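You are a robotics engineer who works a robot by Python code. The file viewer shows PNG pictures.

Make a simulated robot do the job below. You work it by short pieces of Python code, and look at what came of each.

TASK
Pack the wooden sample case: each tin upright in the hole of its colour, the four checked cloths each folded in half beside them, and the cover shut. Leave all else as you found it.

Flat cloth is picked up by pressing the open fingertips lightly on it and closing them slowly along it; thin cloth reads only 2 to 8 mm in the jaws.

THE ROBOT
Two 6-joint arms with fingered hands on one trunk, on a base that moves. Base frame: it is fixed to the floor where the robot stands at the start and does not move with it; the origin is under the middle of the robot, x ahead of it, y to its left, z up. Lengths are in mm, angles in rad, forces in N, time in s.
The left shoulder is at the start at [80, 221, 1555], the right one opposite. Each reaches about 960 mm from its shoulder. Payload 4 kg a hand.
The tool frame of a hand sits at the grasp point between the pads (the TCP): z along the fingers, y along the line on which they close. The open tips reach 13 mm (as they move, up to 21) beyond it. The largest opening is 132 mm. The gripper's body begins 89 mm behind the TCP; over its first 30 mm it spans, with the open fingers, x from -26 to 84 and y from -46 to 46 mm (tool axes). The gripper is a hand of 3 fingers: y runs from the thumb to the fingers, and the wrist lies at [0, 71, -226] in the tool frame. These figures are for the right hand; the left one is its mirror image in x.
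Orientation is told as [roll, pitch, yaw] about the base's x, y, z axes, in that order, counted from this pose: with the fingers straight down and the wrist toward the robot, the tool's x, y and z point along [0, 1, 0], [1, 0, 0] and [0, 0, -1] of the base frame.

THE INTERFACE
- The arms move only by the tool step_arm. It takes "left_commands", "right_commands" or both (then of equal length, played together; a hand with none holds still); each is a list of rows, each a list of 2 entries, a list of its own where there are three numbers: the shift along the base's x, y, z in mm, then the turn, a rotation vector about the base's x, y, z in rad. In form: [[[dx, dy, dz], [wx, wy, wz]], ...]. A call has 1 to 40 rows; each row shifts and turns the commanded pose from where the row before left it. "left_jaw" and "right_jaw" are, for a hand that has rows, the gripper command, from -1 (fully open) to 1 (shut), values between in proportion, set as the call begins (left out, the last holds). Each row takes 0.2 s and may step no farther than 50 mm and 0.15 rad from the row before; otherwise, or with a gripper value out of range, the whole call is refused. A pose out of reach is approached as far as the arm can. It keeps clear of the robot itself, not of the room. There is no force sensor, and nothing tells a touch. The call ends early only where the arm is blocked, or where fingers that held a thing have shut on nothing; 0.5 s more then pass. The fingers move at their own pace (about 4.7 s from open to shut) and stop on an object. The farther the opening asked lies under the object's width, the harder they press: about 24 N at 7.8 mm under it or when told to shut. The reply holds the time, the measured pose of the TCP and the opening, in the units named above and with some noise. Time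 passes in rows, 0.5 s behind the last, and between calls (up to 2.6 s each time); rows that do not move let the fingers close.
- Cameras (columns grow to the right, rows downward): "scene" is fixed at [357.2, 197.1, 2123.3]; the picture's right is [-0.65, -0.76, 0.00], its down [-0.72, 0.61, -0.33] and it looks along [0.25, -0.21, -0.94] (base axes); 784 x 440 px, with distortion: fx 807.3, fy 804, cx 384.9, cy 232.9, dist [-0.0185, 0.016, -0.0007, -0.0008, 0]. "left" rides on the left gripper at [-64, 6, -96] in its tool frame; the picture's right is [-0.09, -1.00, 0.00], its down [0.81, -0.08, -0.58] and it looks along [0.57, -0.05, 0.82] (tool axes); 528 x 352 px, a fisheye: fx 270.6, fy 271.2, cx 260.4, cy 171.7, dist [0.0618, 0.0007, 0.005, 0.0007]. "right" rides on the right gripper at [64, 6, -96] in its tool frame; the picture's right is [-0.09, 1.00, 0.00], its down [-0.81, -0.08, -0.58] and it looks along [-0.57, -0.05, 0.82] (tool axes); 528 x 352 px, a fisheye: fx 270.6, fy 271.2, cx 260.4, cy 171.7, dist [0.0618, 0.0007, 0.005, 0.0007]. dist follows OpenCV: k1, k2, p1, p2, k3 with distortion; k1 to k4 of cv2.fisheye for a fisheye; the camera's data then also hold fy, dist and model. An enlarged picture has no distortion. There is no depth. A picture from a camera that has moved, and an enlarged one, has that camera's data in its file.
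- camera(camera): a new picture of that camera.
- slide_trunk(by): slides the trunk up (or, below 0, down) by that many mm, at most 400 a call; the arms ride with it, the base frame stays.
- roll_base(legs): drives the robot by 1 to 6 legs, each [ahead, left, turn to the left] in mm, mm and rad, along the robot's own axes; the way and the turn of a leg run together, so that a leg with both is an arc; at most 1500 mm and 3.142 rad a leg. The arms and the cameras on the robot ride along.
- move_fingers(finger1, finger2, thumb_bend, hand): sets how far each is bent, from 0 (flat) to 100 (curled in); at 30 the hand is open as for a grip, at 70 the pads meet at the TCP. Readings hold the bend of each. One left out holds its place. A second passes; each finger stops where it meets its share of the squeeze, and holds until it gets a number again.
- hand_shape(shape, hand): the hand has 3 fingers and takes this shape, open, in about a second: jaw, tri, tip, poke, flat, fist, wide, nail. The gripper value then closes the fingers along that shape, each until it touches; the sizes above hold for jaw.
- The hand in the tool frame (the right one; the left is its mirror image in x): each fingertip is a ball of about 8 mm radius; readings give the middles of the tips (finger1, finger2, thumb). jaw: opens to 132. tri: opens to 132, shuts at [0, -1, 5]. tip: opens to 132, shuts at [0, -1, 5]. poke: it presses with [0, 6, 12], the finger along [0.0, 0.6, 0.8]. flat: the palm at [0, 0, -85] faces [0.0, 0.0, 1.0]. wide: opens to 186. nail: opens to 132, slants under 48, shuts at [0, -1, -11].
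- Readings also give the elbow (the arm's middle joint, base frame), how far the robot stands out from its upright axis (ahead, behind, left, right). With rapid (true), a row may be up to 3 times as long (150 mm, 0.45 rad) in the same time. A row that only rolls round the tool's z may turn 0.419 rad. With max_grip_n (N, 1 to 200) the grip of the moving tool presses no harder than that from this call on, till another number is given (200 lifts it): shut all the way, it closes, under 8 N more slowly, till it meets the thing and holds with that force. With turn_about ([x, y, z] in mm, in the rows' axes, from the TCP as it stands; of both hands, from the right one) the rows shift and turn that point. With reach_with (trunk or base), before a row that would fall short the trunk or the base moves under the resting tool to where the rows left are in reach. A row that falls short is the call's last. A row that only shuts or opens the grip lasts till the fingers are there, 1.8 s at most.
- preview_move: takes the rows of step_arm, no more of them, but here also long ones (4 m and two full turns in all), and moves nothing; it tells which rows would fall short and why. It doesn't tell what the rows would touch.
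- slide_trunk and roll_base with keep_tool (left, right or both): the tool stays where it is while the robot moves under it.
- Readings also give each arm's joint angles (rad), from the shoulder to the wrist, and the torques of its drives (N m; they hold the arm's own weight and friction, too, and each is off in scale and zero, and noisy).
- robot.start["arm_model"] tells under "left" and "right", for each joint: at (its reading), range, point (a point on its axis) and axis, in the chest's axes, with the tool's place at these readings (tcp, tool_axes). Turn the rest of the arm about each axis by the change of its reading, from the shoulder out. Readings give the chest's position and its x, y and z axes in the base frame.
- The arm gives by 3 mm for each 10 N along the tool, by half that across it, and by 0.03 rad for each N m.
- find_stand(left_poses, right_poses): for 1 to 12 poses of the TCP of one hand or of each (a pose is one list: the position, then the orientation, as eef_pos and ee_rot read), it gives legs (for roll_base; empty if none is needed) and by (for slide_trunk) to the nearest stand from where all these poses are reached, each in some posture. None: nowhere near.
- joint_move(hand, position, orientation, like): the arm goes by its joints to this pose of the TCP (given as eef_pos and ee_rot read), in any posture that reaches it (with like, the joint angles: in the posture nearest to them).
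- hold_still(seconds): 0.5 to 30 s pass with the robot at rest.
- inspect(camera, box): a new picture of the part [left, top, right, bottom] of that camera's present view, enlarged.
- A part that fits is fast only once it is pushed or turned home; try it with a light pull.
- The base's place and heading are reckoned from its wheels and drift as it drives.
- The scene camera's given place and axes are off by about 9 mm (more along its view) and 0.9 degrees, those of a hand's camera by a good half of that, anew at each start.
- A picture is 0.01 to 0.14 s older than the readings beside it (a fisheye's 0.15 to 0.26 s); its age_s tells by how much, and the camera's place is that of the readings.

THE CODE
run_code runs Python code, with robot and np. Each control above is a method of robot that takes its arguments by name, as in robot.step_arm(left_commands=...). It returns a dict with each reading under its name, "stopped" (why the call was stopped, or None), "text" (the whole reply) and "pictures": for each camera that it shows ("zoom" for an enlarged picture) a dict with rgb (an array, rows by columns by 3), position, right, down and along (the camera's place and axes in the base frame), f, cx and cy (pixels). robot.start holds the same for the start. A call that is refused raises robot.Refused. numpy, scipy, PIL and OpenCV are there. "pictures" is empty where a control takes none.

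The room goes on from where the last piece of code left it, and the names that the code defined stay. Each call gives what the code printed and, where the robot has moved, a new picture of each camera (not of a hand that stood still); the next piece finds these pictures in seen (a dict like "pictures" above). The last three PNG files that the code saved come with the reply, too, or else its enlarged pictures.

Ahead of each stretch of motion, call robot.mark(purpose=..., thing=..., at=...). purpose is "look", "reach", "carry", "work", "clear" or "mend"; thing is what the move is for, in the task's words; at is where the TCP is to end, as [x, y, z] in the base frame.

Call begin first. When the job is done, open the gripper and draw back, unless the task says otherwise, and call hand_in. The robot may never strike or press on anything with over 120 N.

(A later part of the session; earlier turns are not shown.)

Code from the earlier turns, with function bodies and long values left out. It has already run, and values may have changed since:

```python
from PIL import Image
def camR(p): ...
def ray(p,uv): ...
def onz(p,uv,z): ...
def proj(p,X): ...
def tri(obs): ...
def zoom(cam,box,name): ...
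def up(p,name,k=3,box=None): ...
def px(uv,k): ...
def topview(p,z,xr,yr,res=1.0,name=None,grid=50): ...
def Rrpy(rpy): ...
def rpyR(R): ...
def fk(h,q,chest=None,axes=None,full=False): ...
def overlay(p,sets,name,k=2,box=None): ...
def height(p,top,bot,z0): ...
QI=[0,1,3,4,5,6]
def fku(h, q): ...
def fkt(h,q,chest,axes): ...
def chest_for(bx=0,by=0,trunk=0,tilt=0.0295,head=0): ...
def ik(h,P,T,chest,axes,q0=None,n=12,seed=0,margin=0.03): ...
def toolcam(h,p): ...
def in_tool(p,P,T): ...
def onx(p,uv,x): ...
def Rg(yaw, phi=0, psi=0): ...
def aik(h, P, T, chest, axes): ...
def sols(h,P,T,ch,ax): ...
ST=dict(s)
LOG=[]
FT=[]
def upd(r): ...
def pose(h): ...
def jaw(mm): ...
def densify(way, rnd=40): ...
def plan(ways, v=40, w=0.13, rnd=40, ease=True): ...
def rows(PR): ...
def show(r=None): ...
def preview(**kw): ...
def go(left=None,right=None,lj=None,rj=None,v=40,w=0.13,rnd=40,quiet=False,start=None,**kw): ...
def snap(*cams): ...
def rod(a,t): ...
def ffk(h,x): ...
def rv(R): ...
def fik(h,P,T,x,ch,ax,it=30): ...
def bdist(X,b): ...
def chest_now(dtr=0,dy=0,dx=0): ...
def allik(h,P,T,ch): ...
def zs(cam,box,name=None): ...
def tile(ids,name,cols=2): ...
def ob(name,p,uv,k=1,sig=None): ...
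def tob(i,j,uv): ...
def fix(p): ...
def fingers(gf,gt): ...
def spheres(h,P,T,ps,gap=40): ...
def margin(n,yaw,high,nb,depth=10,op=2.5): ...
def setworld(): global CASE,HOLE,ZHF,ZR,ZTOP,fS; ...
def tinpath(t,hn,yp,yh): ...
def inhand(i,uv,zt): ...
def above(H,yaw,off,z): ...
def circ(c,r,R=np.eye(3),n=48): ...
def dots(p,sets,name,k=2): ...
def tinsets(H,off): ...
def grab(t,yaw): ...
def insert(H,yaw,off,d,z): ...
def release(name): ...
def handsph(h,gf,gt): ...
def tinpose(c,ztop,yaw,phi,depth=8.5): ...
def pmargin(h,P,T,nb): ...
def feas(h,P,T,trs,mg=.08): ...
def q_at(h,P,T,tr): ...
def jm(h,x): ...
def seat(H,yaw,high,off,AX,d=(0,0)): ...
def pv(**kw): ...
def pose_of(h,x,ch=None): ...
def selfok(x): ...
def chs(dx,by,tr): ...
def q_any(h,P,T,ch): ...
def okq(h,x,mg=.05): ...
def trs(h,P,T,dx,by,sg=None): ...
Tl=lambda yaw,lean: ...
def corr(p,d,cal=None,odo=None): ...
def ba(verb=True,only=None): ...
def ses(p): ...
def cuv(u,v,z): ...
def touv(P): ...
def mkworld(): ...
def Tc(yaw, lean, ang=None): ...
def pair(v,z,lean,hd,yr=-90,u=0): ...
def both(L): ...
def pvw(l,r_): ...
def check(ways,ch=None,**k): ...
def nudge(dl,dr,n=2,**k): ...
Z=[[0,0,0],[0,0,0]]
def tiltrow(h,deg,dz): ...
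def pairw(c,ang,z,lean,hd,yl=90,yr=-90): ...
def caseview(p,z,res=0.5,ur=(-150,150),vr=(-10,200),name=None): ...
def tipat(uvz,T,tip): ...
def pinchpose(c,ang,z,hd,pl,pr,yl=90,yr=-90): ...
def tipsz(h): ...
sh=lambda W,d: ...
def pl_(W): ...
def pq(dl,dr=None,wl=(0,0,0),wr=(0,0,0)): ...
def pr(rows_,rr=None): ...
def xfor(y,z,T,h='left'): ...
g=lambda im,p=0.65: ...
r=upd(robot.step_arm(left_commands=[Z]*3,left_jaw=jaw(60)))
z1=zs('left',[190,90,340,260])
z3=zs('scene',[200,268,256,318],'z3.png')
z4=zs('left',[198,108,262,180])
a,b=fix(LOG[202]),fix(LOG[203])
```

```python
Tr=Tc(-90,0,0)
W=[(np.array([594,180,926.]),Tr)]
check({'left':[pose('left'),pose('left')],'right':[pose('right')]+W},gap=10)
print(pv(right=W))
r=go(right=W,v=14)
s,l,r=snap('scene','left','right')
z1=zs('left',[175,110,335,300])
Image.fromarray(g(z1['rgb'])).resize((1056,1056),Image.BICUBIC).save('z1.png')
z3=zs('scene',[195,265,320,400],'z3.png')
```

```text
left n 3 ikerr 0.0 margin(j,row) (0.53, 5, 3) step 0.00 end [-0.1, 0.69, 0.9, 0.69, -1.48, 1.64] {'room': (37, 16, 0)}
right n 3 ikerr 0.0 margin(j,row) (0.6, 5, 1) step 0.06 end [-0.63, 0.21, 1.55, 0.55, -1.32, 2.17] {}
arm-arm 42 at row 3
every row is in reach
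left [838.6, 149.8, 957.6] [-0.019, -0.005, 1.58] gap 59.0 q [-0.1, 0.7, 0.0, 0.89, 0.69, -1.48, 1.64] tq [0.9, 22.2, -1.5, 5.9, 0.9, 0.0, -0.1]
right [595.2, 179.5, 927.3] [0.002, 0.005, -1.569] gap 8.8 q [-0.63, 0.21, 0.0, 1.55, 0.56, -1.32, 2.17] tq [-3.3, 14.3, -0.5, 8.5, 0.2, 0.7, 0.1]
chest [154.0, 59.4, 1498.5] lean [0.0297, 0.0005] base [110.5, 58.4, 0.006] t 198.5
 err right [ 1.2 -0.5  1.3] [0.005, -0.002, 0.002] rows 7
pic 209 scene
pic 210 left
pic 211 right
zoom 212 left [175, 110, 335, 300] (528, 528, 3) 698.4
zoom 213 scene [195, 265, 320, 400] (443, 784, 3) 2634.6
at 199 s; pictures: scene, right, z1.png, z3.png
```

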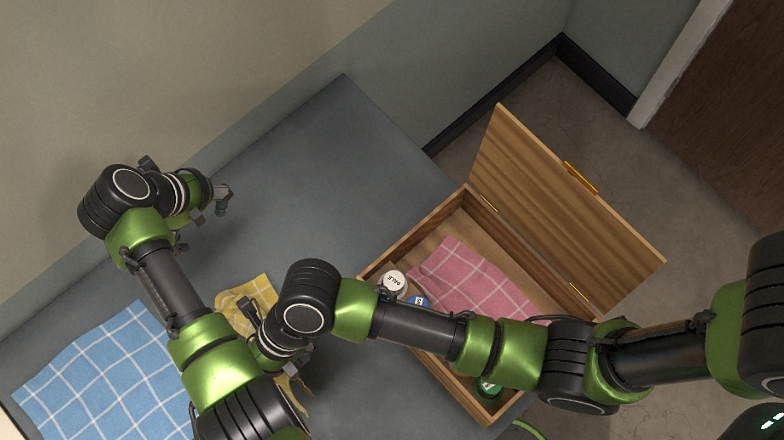

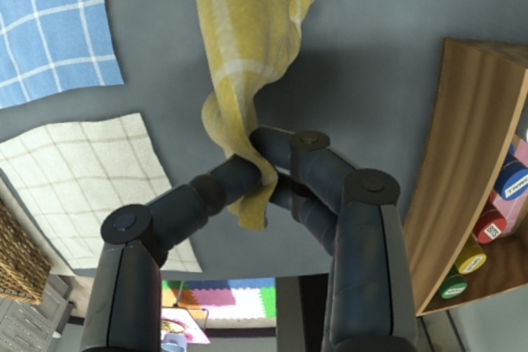

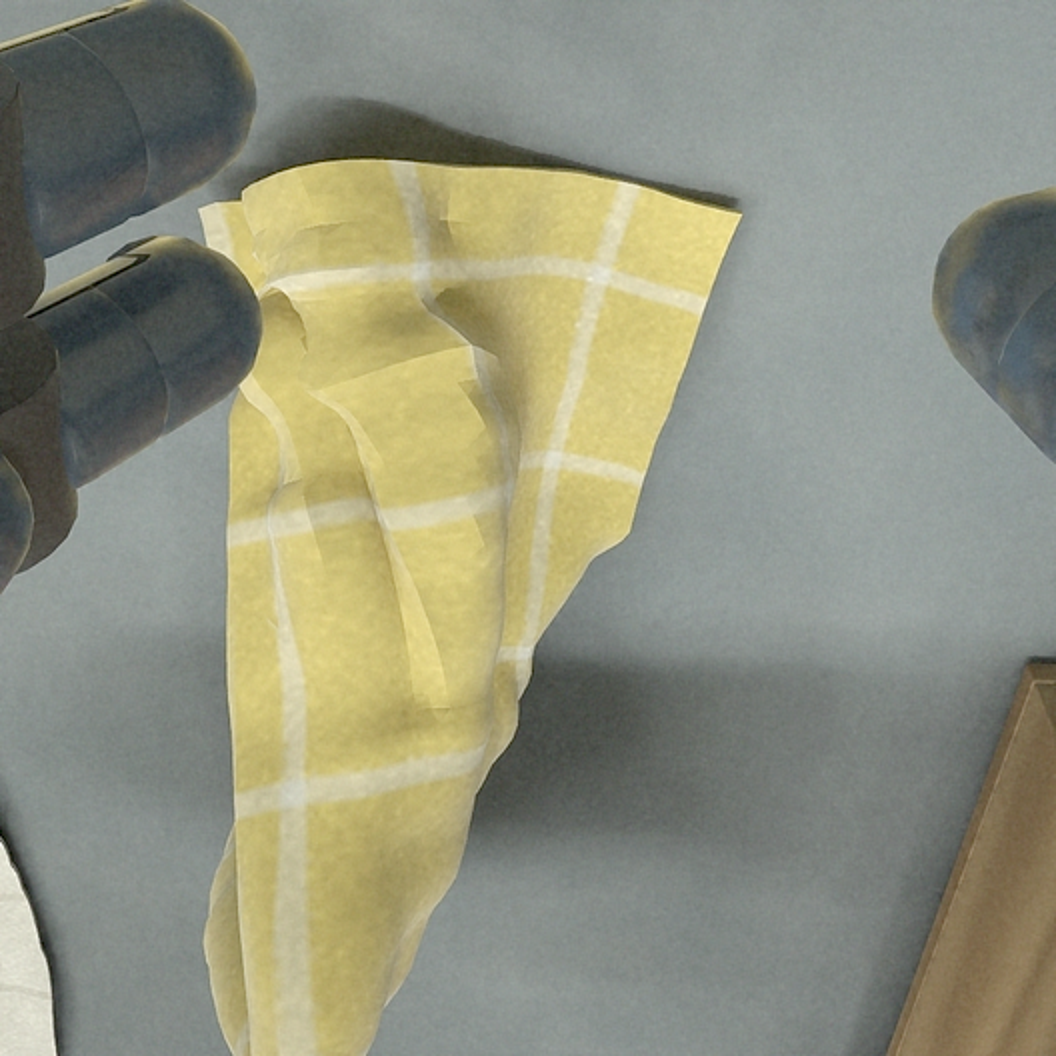

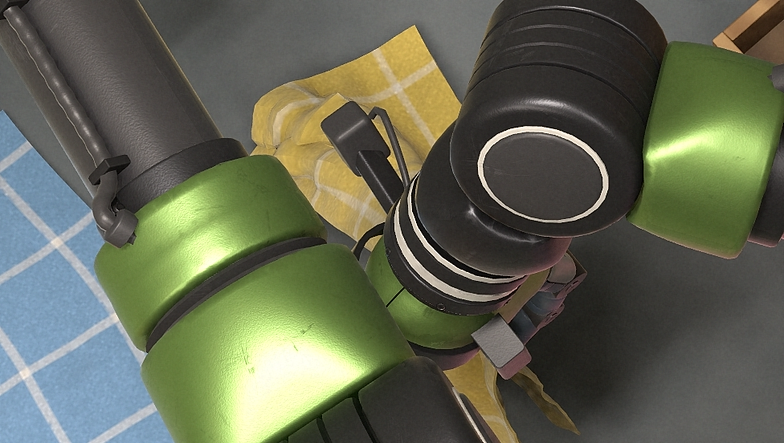

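```python
z3=zs('scene',[205,280,255,330],'z3.png')
z4=zs('left',[190,128,270,215])
Image.fromarray(g(z4['rgb'],0.9)).resize((1056,1056),Image.BICUBIC).save('z1.png')
Image.fromarray(z3['rgb']).resize((1568,886),Image.BICUBIC).save('z3.png')
z2=zs('right',[170,0,340,150]); Image.fromarray(z2['rgb']).resize((1056,1056),Image.BICUBIC).save('z2.png')
```

```text
zoom 214 scene [205, 280, 255, 330] (443, 784, 3) 7116.5
zoom 215 left [190, 128, 270, 215] (528, 528, 3) 1602.9
zoom 216 right [170, 0, 340, 150] (528, 528, 3) 724.9
at 199 s; pictures: z1.png, z3.png, z2.png
```

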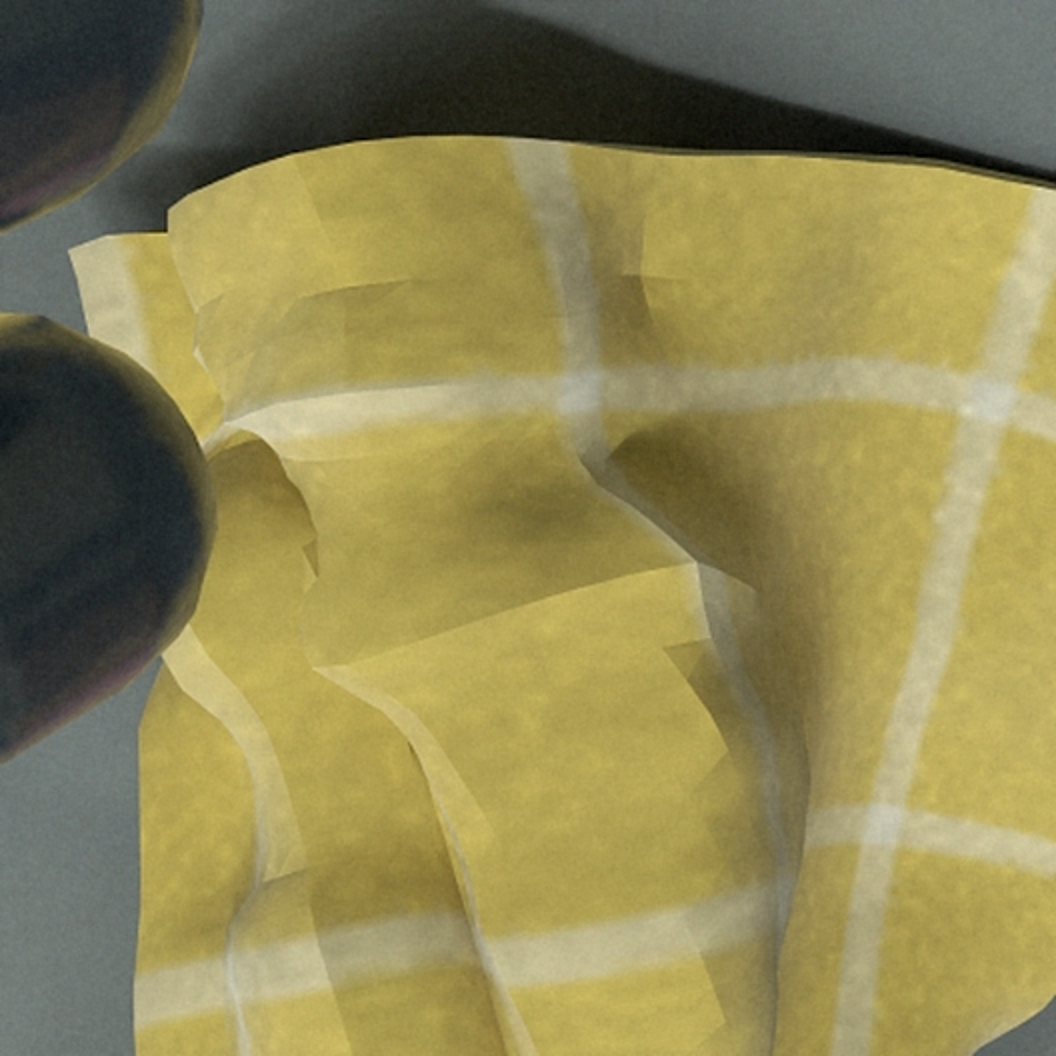

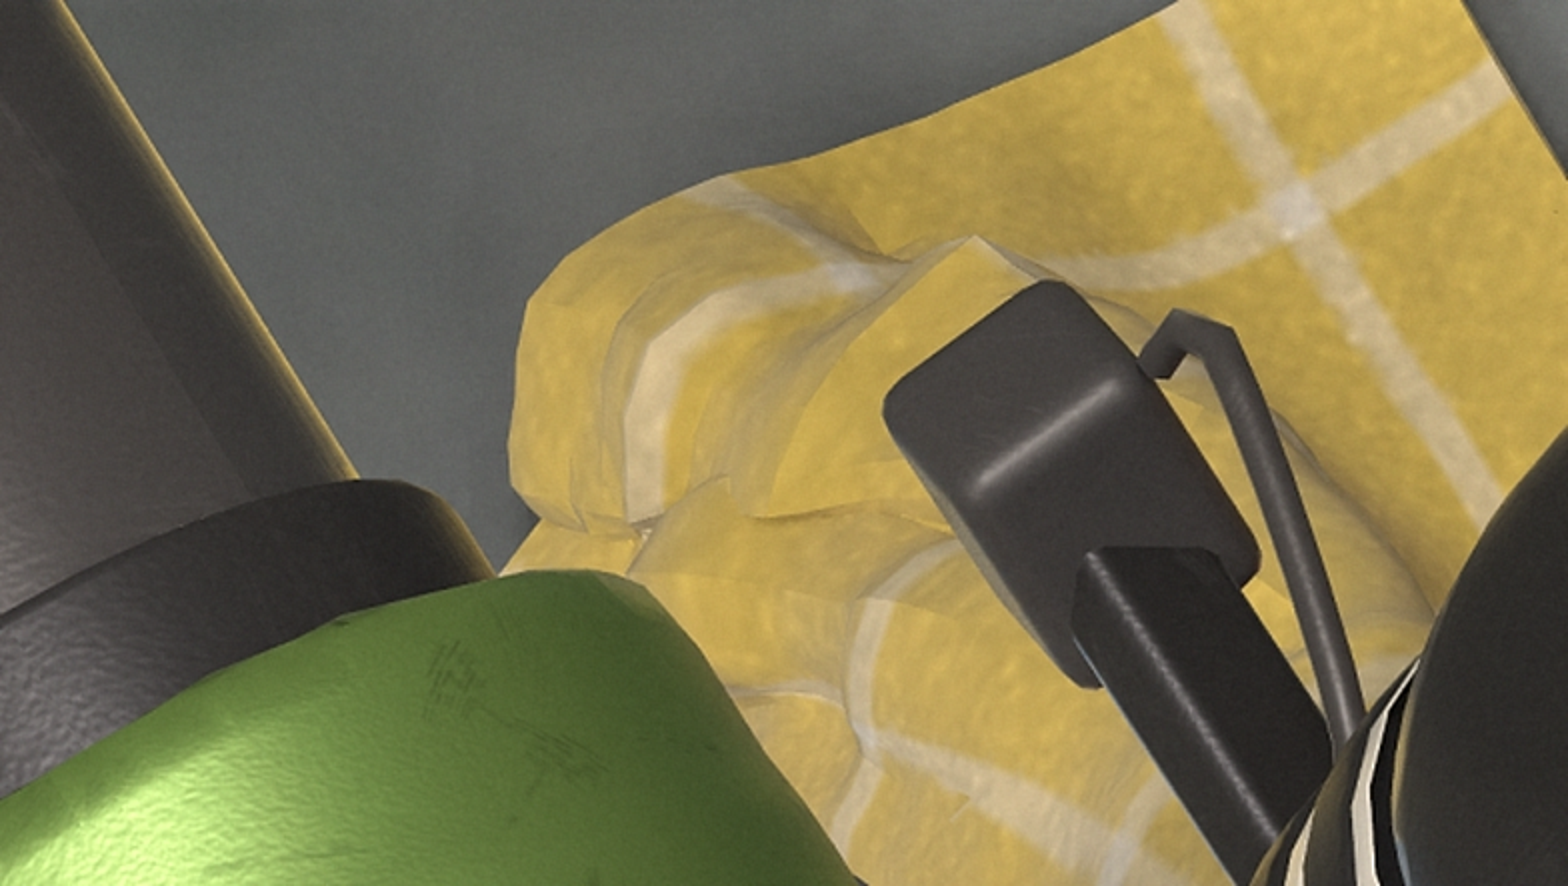

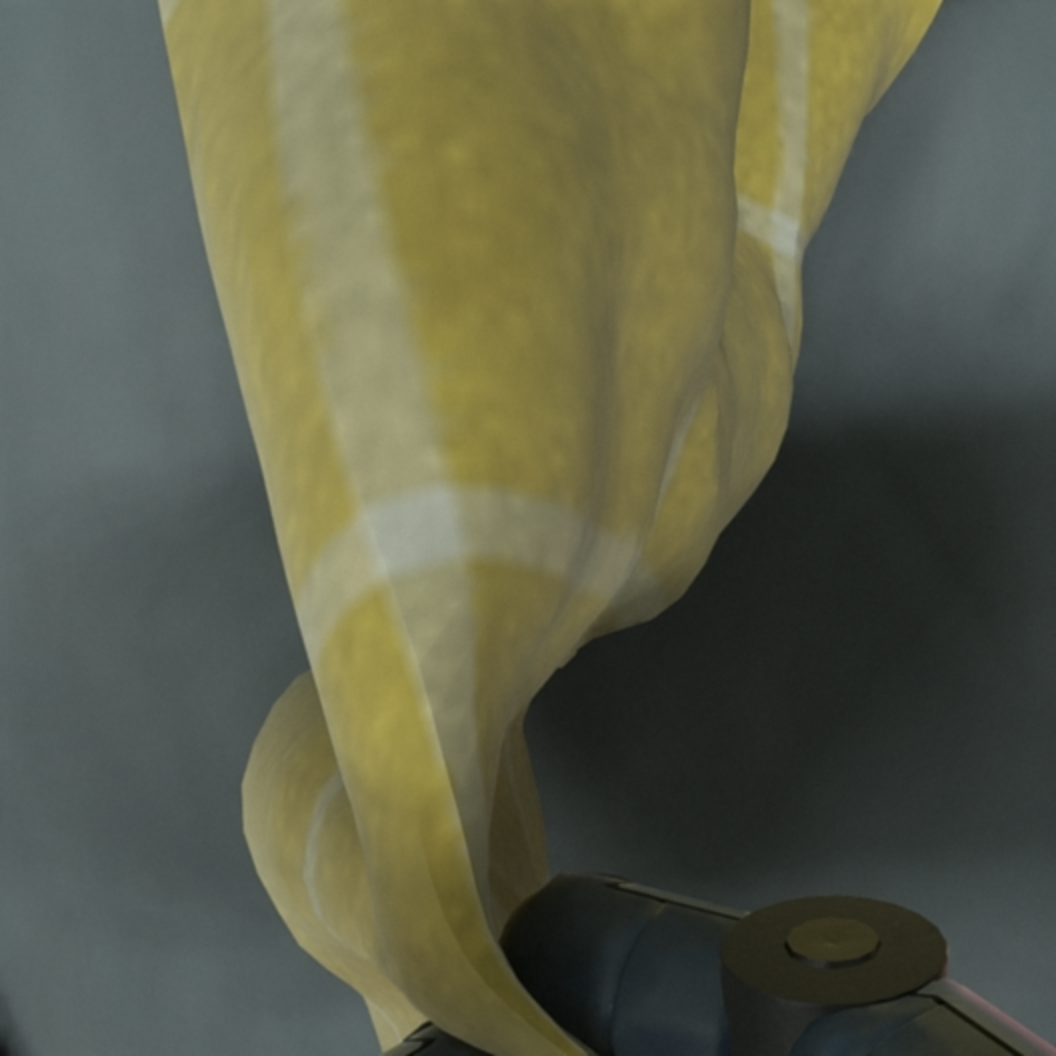

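```python
a,b=fix(LOG[215]),fix(LOG[214])
for n,ua,ub in [('mid x line4',(237,985),(866,742)),('pucker',(222,432),(645,535)),('peak2',(697,563),(975,237)),('edge l2',(540,138),(712,180)),('l2xl5',(580,400),(858,276)),('l1xl5',(986,410),(1297,208)),('crest2',(316,666),(755,518)),('crest2 l4',(487,965),(955,545)),('edgecorner',(168,210),(512,485))]:
    X,e=tri([(a,px(ua,2)),(b,px(ub,2))]); print(n,X.round(1),e)
a=fix(LOG[212]); b=fix(LOG[214])
X,e=tri([(a,px((293,795),2)),(b,px((1120,860),2))]); print('mid x line3',X.round(1),e)
for z in (845,855,865): print(z,[onz(a,px(uv,2),z).round(0)[:2].tolist() for uv in [(228,540),(272,528),(380,515),(505,490),(232,420),(500,400)]])
```

```text
mid x line4 [715.6 198.1 858.9] [1.8, 1.8]
pucker [752.2 203.  831.7] [1.2, 1.2]
peak2 [751.8 162.7 844.3] [1.3, 1.3]
edge l2 [778.2 178.1 823.9] [1.0, 1.0]
l2xl5 [759.2 173.2 832.9] [1.1, 1.1]
l1xl5 [746.  137.1 807.4] [0.7, 0.7]
crest2 [741.7 193.4 848.8] [2.0, 2.0]
crest2 l4 [723.8 179.2 863. ] [3.8, 3.8]
edgecorner [767.1 209.4 821.3] [1.5, 1.5]
mid x line3 [683.1 187.9 893.8] [1.2, 1.2]
845 [[699.0, 208.0], [703.0, 199.0], [709.0, 177.0], [718.0, 153.0], [730.0, 206.0], [740.0, 155.0]]
855 [[708.0, 206.0], [712.0, 197.0], [718.0, 176.0], [727.0, 153.0], [738.0, 204.0], [748.0, 155.0]]
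865 [[718.0, 203.0], [721.0, 195.0], [727.0, 175.0], [735.0, 153.0], [746.0, 202.0], [755.0, 156.0]]
at 199 s; pictures: none, as the robot has not moved
```

```python
Tl=Rg(90+4)
W=[(np.array([760,190,905.]),Tl),(np.array([731,197,875.]),Tl),(np.array([730,197,834.]),Tl)]
check({'left':[pose('left')]+W,'right':[pose('right')]*4},gap=42)
print(pv(left=W))
print(pvw(W+[(np.array([752,186,927.]),Tl)],[pose('right')]*4))
```

```text
left n 6 ikerr 0.0 margin(j,row) (0.5, 5, 3) step 0.11 end [-0.03, 0.37, 1.06, 0.71, -1.38, 1.53] {'table': (18, 18, 6), 'room': (37, 16, 0)}
right n 6 ikerr 0.0 margin(j,row) (0.69, 5, 6) step 0.00 end [-0.63, 0.21, 1.55, 0.55, -1.32, 2.17] {}
arm-arm 17 at row 6
every row is in reach
every row is in reach
at 199 s; pictures: scene
```

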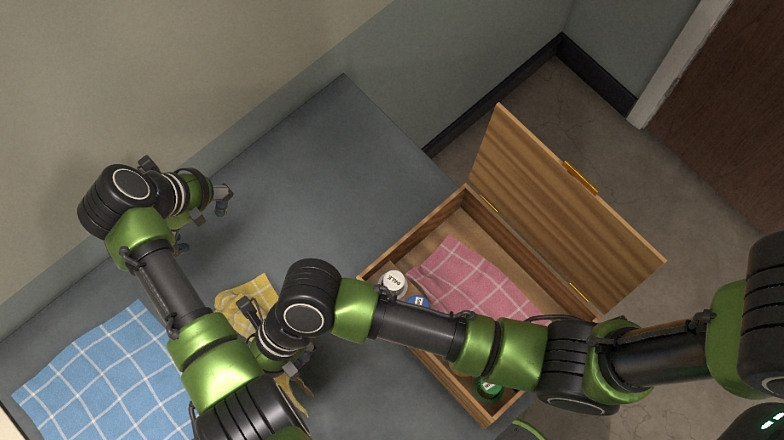

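```python
robot.mark(purpose='mend',thing='yellow checked cloth (pinch the fold anew)',at=[733.,197.,834.])
Tl=Rg(92)
W=[(np.array([775,188,915.]),Tl),(np.array([736,197,880.]),Tl)]
r=go(left=W,lj=42,v=25,rnd=25)
l=snap('left')
z4=zs('left',[170,90,360,280])
Image.fromarray(g(z4['rgb'],0.8)).resize((1056,1056),Image.BICUBIC).save('z1.png')
```

```text
left [735.4, 197.0, 879.6] [-0.011, 0.003, 1.609] gap 42.8 q [-0.03, 0.36, 0.0, 1.21, 0.7, -1.5, 1.59] tq [0.8, 16.0, -1.4, 4.9, 0.8, 0.1, -0.2]
right [594.9, 180.1, 927.2] [0.002, 0.005, -1.569] gap 8.8 q [-0.63, 0.21, 0.0, 1.55, 0.56, -1.32, 2.17] tq [-1.1, 15.6, -0.3, 7.8, 0.2, 0.7, 0.2]
chest [153.4, 59.6, 1498.5] lean [0.0293, 0.0007] base [110.5, 58.4, 0.006] t 201.6
 err left [-0.6  0.  -0.4] [-0.003, -0.011, 0.003] rows 7
pic 217 left
zoom 218 left [170, 90, 360, 280] (528, 528, 3) 693.8
at 202 s; pictures: scene, left, z1.png
```

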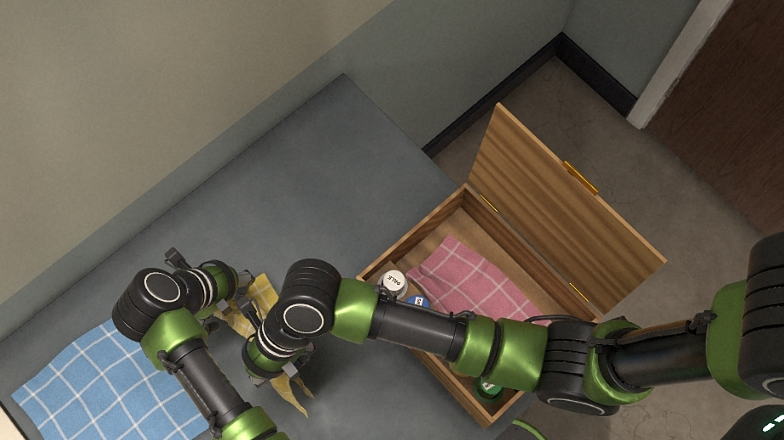

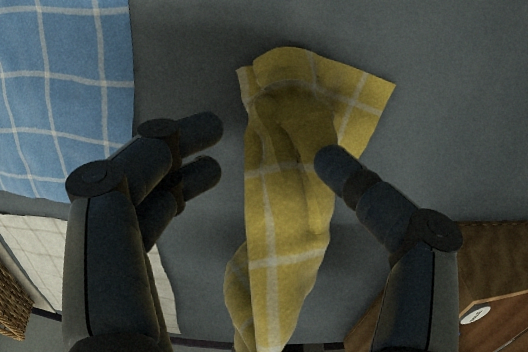

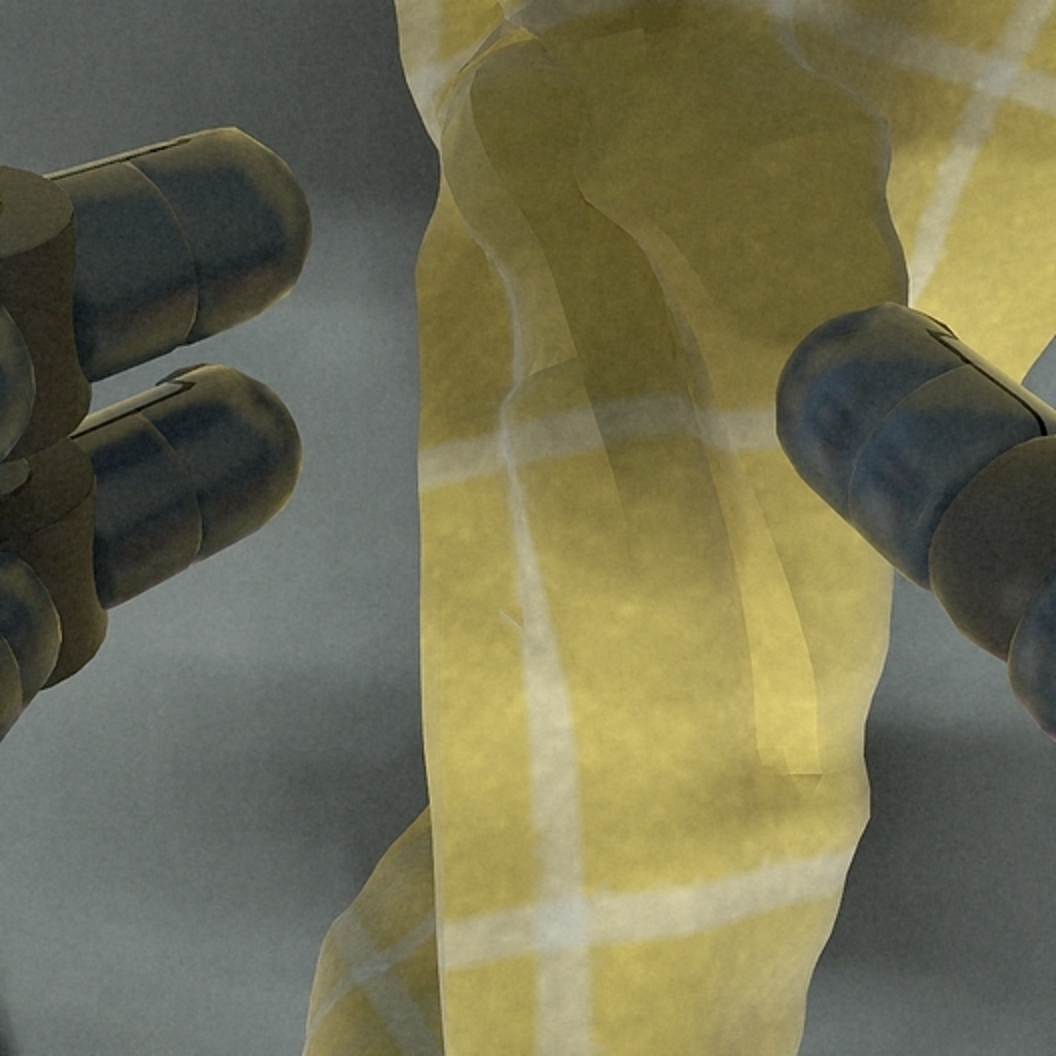

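```python
r=go(left=[(np.array([733,198,831.]),Tl)],v=12)
l=snap('left')
z4=zs('left',[170,70,360,280])
Image.fromarray(g(z4['rgb'],0.7)).resize((1056,1056),Image.BICUBIC).save('z1.png')
```

```text
left [733.9, 198.2, 830.4] [0.005, -0.004, 1.607] gap 42.8 q [-0.03, 0.4, 0.0, 1.0, 0.71, -1.39, 1.49] tq [1.0, 17.1, -1.9, 5.6, 0.8, 0.1, -0.1]
right [595.0, 180.0, 927.1] [0.002, 0.005, -1.569] gap 8.8 q [-0.63, 0.21, 0.0, 1.55, 0.56, -1.32, 2.17] tq [-1.9, 15.2, -0.2, 7.3, 0.1, 0.6, 0.1]
chest [153.6, 59.6, 1498.5] lean [0.0294, 0.0007] base [110.5, 58.4, 0.006] t 204.0
 err left [ 0.9  0.2 -0.6] [0.004, 0.005, 0.001] rows 6
pic 219 left
zoom 220 left [170, 70, 360, 280] (528, 528, 3) 628.5
at 204 s; pictures: scene, left, z1.png
```

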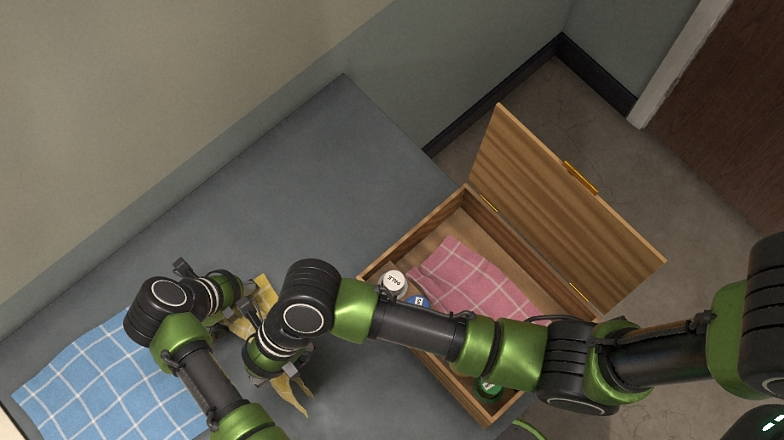

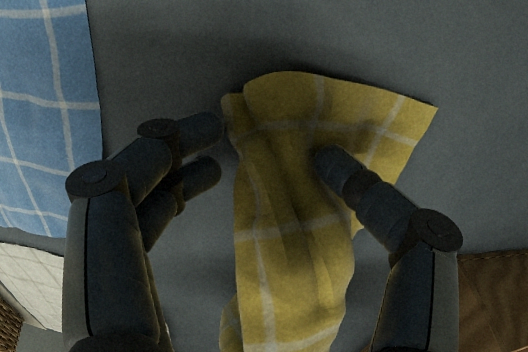

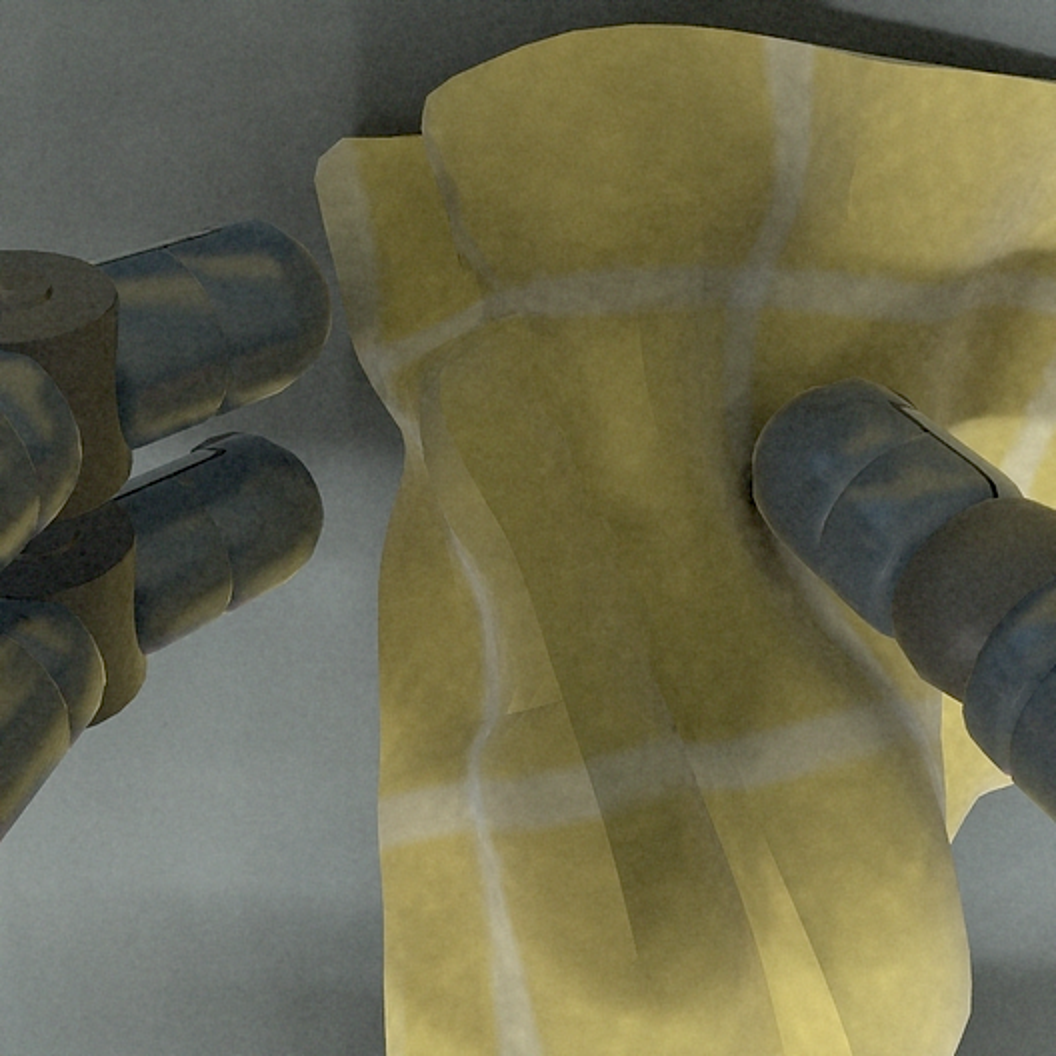

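```python
r=upd(robot.step_arm(left_commands=[Z]*4,left_jaw=1)); show(r); print(ST['left_fingertips'],ST['left_bend'])
l=snap('left')
z4=zs('left',[170,70,360,280])
Image.fromarray(g(z4['rgb'],0.7)).resize((1056,1056),Image.BICUBIC).save('z1.png')
```

```text
left [733.9, 198.2, 830.5] [0.005, -0.004, 1.607] gap 0.0 q [-0.03, 0.4, 0.0, 1.0, 0.71, -1.39, 1.49] tq [0.4, 17.0, -1.4, 5.0, 0.8, -0.1, -0.2]
right [595.0, 180.0, 927.1] [0.002, 0.005, -1.569] gap 8.8 q [-0.63, 0.21, 0.0, 1.55, 0.56, -1.32, 2.17] tq [-3.1, 15.0, 0.6, 7.6, 0.1, 0.7, 0.0]
chest [153.5, 59.6, 1498.5] lean [0.0294, 0.0006] base [110.5, 58.4, 0.006] t 207.4
[[-12.0, 2.7, 5.0], [12.2, 4.0, 6.1], [-0.5, -7.2, 4.2]] [72.0, 71.0, 70.0]
pic 221 left
zoom 222 left [170, 70, 360, 280] (528, 528, 3) 628.5
at 207 s; pictures: scene, left, z1.png
```

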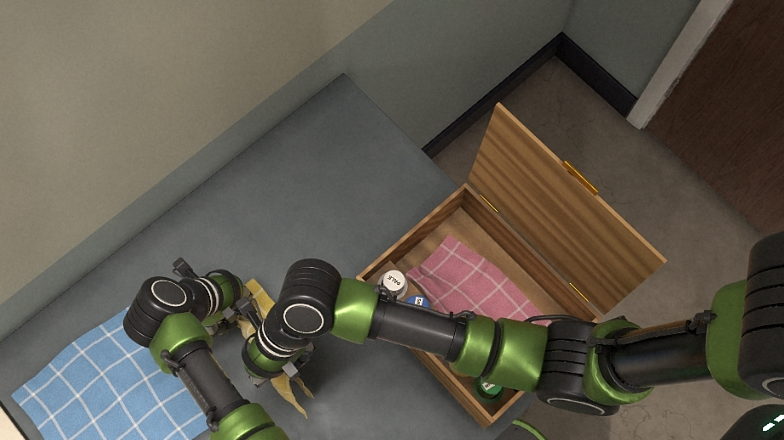

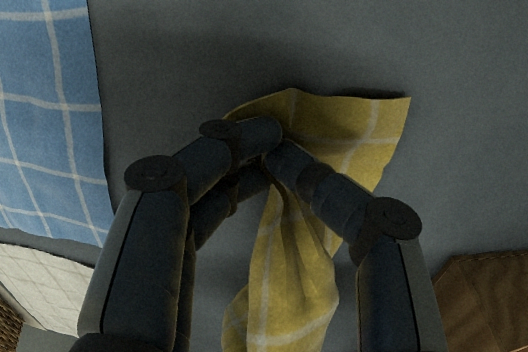

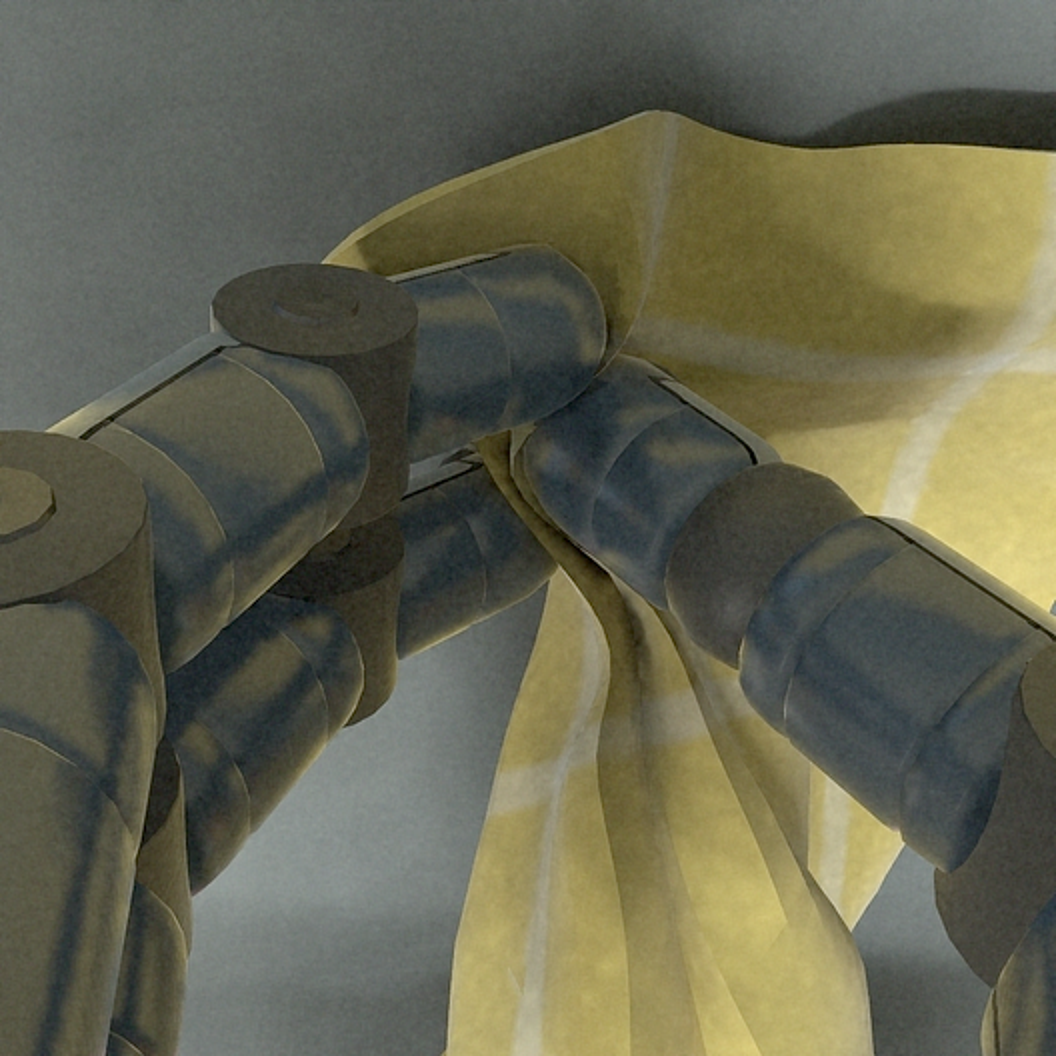

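```python
r=upd(robot.hold_still(seconds=0.5)); print(ST['left_finger_gap'],ST['left_fingertips'],ST['left_bend'])
z3=zs('scene',[205,275,285,350],'z3.png')
z4=zs('left',[235,125,315,215])
Image.fromarray(g(z4['rgb'],0.6)).resize((1056,1056),Image.BICUBIC).save('z1.png')
for f in FT:
    if f[1]<13: print(f)
```

```text
0.0 [[-12.0, 2.7, 5.0], [12.2, 4.0, 6.1], [-0.5, -7.2, 4.2]] [72.0, 71.0, 70.0]
zoom 223 scene [205, 275, 285, 350] (443, 784, 3) 4741.6
zoom 224 left [235, 125, 315, 215] (528, 528, 3) 1562.0
('left', 0.3, [[-12.6, 21.5, 4.9], [11.2, 7.0, 4.8], [-0.4, -1.8, 3.1]], [62.0, 70.0, 70.0])
('right', 10.3, [[12.6, 11.5, 4.3], [-11.7, 21.9, 4.6], [-0.5, -3.4, 0.8]], [69.0, 62.0, 74.0])
('left', 0.0, [[-11.6, 7.9, 3.3], [12.7, 3.4, 3.5], [0.0, 4.0, 1.4]], [71.0, 72.0, 70.0])
('right', 5.5, [[12.1, 9.7, 4.5], [-12.2, 13.8, 2.8], [0.4, 1.1, 1.3]], [70.0, 67.0, 73.0])
('left', 12.7, [[-12.1, 10.2, 4.2], [12.1, 10.4, 3.4], [0.0, -12.1, 1.6]], [69.0, 69.0, 66.0])
('right', 11.2, [[12.6, 10.0, 4.3], [-12.7, 9.8, 4.5], [-0.6, -11.8, 3.4]], [69.0, 70.0, 67.0])
('left', 11.4, [[-11.7, 12.4, 2.3], [11.7, 9.1, 1.6], [0.1, -1.9, -0.9]], [69.0, 70.0, 79.0])
('right', 11.1, [[12.0, 6.4, 2.9], [-12.1, 7.2, 2.3], [0.0, -5.0, -1.6]], [71.0, 71.0, 68.0])
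('left', 10.4, [[-11.7, 12.4, 2.3], [11.7, 9.1, 1.6], [0.1, -1.9, -0.9]], [69.0, 70.0, 79.0])
('right', 8.5, [[12.3, 6.6, 3.5], [-11.9, 5.8, 2.9], [0.3, -5.3, -0.3]], [71.0, 71.0, 69.0])
('left', 10.3, [[-11.7, 12.4, 2.3], [12.2, 8.8, 2.0], [0.1, -2.0, 0.6]], [69.0, 70.0, 79.0])
('right', 8.5, [[12.3, 6.6, 3.5], [-11.9, 5.8, 2.9], [0.3, -5.3, -0.3]], [71.0, 71.0, 69.0])
('left', 8.5, [[-11.1, 11.2, 3.5], [11.7, 9.4, 3.6], [0.1, -2.0, 0.6]], [69.0, 70.0, 77.0])
('right', 8.3, [[12.3, 6.6, 3.5], [-11.9, 5.8, 2.9], [0.3, -5.3, -0.3]], [71.0, 71.0, 69.0])
('left', 7.5, [[-12.3, 11.1, 3.9], [11.7, 9.4, 3.6], [-0.5, -3.6, 0.4]], [69.0, 70.0, 77.0])
('right', 8.2, [[12.3, 6.6, 3.5], [-11.9, 5.8, 2.9], [0.3, -5.3, -0.3]], [71.0, 71.0, 69.0])
('left', 7.4, [[-12.3, 11.1, 3.9], [11.7, 9.4, 3.6], [0.0, -2.0, -0.5]], [69.0, 70.0, 77.0])
('right', 8.2, [[12.3, 6.6, 3.5], [-11.9, 5.8, 2.9], [0.3, -5.3, -0.3]], [71.0, 71.0, 69.0])
('left', 7.4, [[-12.3, 11.1, 3.9], [11.7, 9.4, 3.6], [0.0, -2.0, -0.5]], [69.0, 70.0, 77.0])
('right', 8.2, [[12.3, 6.6, 3.5], [-11.9, 5.8, 2.9], [0.3, -5.3, -0.3]], [71.0, 71.0, 69.0])
('left', 9.8, [[-11.9, 5.0, 1.5], [11.5, 6.3, 2.8], [-0.2, -3.6, -1.8]], [72.0, 72.0, 82.0])
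('right', 12.0, [[11.4, 10.2, 2.8], [-12.0, 11.3, 2.0], [-0.4, -0.9, -2.5]], [70.0, 70.0, 82.0])
('left', 3.6, [[-12.0, 4.7, 2.3], [12.3, 3.1, 2.2], [0.2, 0.7, -1.3]], [72.0, 73.0, 79.0])
('right', 9.0, [[11.4, 10.2, 2.8], [-12.6, 9.9, 2.4], [-0.5, -1.7, -1.3]], [70.0, 70.0, 80.0])
('left', 2.7, [[-12.2, 3.2, 3.0], [12.3, 3.1, 2.2], [0.2, 0.7, -1.3]], [73.0, 73.0, 79.0])
('right', 9.0, [[11.4, 10.2, 2.8], [-12.6, 9.9, 2.4], [-0.5, -1.7, -1.3]], [70.0, 70.0, 80.0])
('left', 2.7, [[-12.2, 3.2, 3.0], [12.3, 3.1, 2.2], [0.2, 0.7, -1.3]], [73.0, 73.0, 79.0])
('right', 9.0, [[11.4, 10.2, 2.8], [-12.6, 9.9, 2.4], [-0.5, -1.7, -1.3]], [70.0, 70.0, 80.0])
('left', 2.7, [[-12.2, 3.2, 3.0], [12.3, 3.1, 2.2], [0.2, 0.7, -1.3]], [73.0, 73.0, 79.0])
('right', 9.0, [[11.4, 10.2, 2.8], [-12.6, 9.9, 2.4], [-0.5, -1.7, -1.3]], [70.0, 70.0, 80.0])
('left', 0.0, [[-12.5, 4.1, 5.1], [11.7, 5.0, 5.0], [0.3, -4.1, 3.0]], [72.0, 71.0, 70.0])
('right', 8.8, [[11.8, 8.8, 2.9], [-12.6, 9.9, 2.4], [-0.5, -1.7, -1.3]], [70.0, 70.0, 80.0])
('right', 8.8, [[11.8, 8.8, 2.9], [-12.6, 9.9, 2.4], [-0.5, -1.7, -1.3]], [70.0, 70.0, 80.0])
('right', 8.8, [[11.8, 8.8, 2.9], [-12.6, 9.9, 2.4], [-0.5, -1.7, -1.3]], [70.0, 70.0, 80.0])
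('right', 8.8, [[11.8, 8.8, 2.9], [-12.6, 9.9, 2.4], [-0.5, -1.7, -1.3]], [70.0, 70.0, 80.0])
('right', 8.8, [[11.8, 8.8, 2.9], [-12.6, 9.9, 2.4], [-0.5, -1.7, -1.3]], [70.0, 70.0, 80.0])
('left', 0.0, [[-12.0, 2.7, 5.0], [12.2, 4.0, 6.1], [-0.5, -7.2, 4.2]], [72.0, 71.0, 70.0])
('right', 8.8, [[11.8, 8.8, 2.9], [-12.6, 9.9, 2.4], [-0.5, -1.7, -1.3]], [70.0, 70.0, 80.0])
('left', 0.0, [[-12.0, 2.7, 5.0], [12.2, 4.0, 6.1], [-0.5, -7.2, 4.2]], [72.0, 71.0, 70.0])
('right', 8.8, [[11.8, 8.8, 2.9], [-12.6, 9.9, 2.4], [-0.5, -1.7, -1.3]], [70.0, 70.0, 80.0])
at 208 s; pictures: scene, z3.png, z1.png
```

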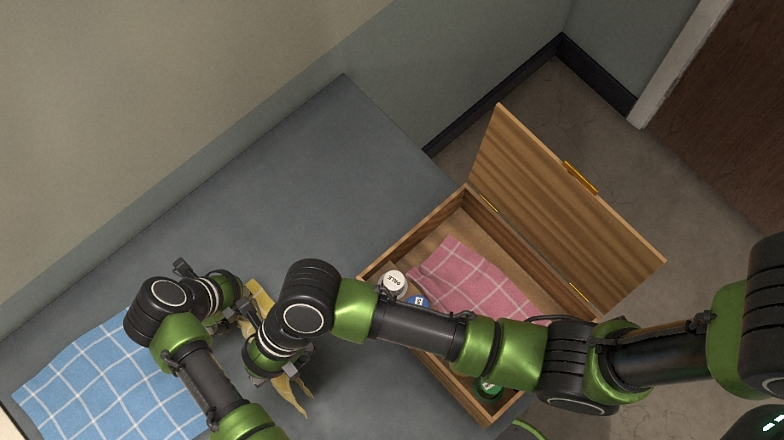

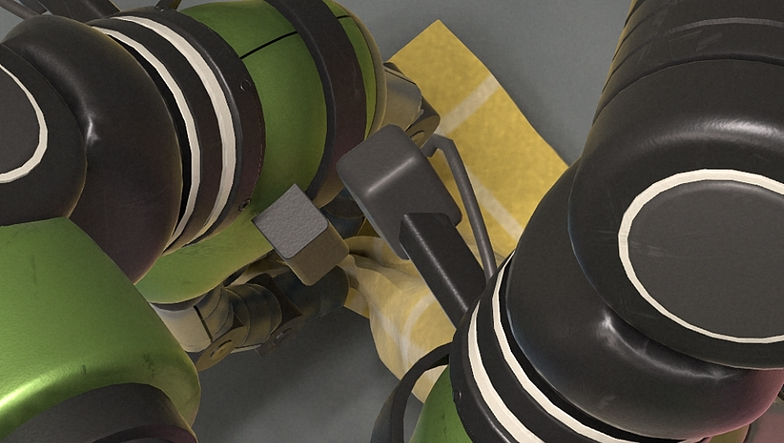

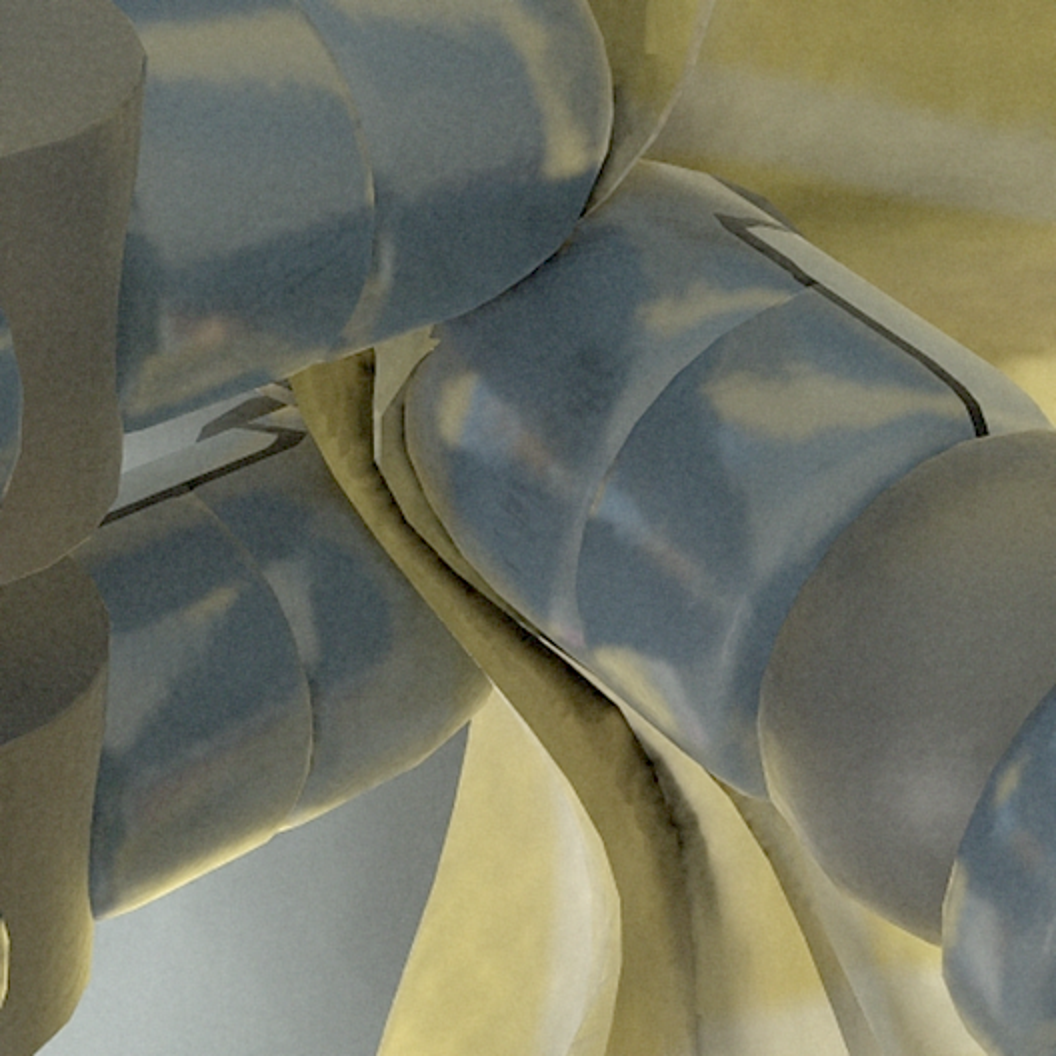

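```python
def armpair(L,R_,gl=42,gr=10):
    ch=chest_now(); S={}
    for h,(P,T),gp in(('left',L,gl),('right',R_,gr)):
        x,e,ps=fik(h,P,T,np.array(ST[h+'_joint angles'])[QI],*ch); S[h]=spheres(h,P,T,ps,gp)
    a,b=S['left'],S['right']; D=np.linalg.norm(a[:,None,:3]-b[None,:,:3],axis=2)-a[:,None,3]-b[None,:,3]
    o=np.dstack(np.unravel_index(np.argsort(D.ravel()),D.shape))[0][:5]
    return [(int(i),int(j),round(D[i,j])) for i,j in o]
print(armpair(pose('left'),pose('right')))
PLn=(np.array([724,199,818.5]),Rg(91))
print(armpair(PLn,pose('right')))
for ph in (8,-8):
    print(ph,armpair(PLn,(pose('right')[0],Rg(-90,ph))),(Rg(-90,ph)@[0,0,-100]).round())
print(pv(left=[PLn]))
```

```text
[(8, 15, 18), (9, 15, 26), (7, 15, 28), (8, 13, 29), (13, 16, 31)]
[(8, 15, 14), (9, 15, 20), (7, 15, 27), (8, 13, 29), (13, 16, 31)]
8 [(8, 15, 16), (7, 15, 23), (9, 15, 29), (7, 13, 31), (8, 13, 32)] [-14.  -0.  99.]
-8 [(9, 15, 12), (8, 15, 14), (13, 16, 16), (12, 16, 23), (8, 13, 30)] [14.  0. 99.]
every row is in reach
at 208 s; pictures: scene
```

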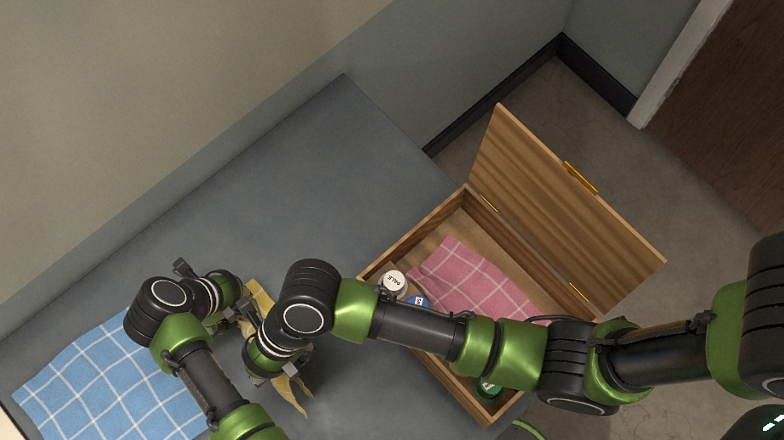

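```python
r=upd(robot.step_arm(left_commands=[Z]*2,left_jaw=jaw(48)))
PLn=(np.array([725,202,818.5]),Rg(91))
r=go(left=[PLn],right=[(pose('right')[0]+[0,-4,4],pose('right')[1])],v=8)
l=snap('left')
z4=zs('left',[170,70,360,300])
Image.fromarray(g(z4['rgb'],0.7)).resize((1056,1056),Image.BICUBIC).save('z1.png')
```

```text
left [724.6, 201.5, 819.1] [0.0, 0.0, 1.588] gap 47.6 q [-0.02, 0.38, 0.0, 0.99, 0.71, -1.38, 1.45] tq [1.7, 17.3, -1.6, 4.6, 0.8, 0.0, -0.0]
right [594.7, 175.8, 931.0] [0.002, 0.007, -1.569] gap 8.8 q [-0.62, 0.2, 0.0, 1.57, 0.56, -1.33, 2.17] tq [-1.4, 14.8, -0.0, 8.2, 0.3, 0.6, 0.0]
chest [153.4, 59.6, 1498.5] lean [0.0293, 0.0006] base [110.5, 58.4, 0.006] t 210.2
 err left [-0.4 -0.5  0.6] [0.0, 0.0, -0.0] rows 3
 err right [-0.3 -0.2 -0.1] [0.002, 0.0, 0.0] rows 3
pic 225 left
zoom 226 left [170, 70, 360, 300] (528, 528, 3) 567.4
at 210 s; pictures: scene, right, left, z1.png
```

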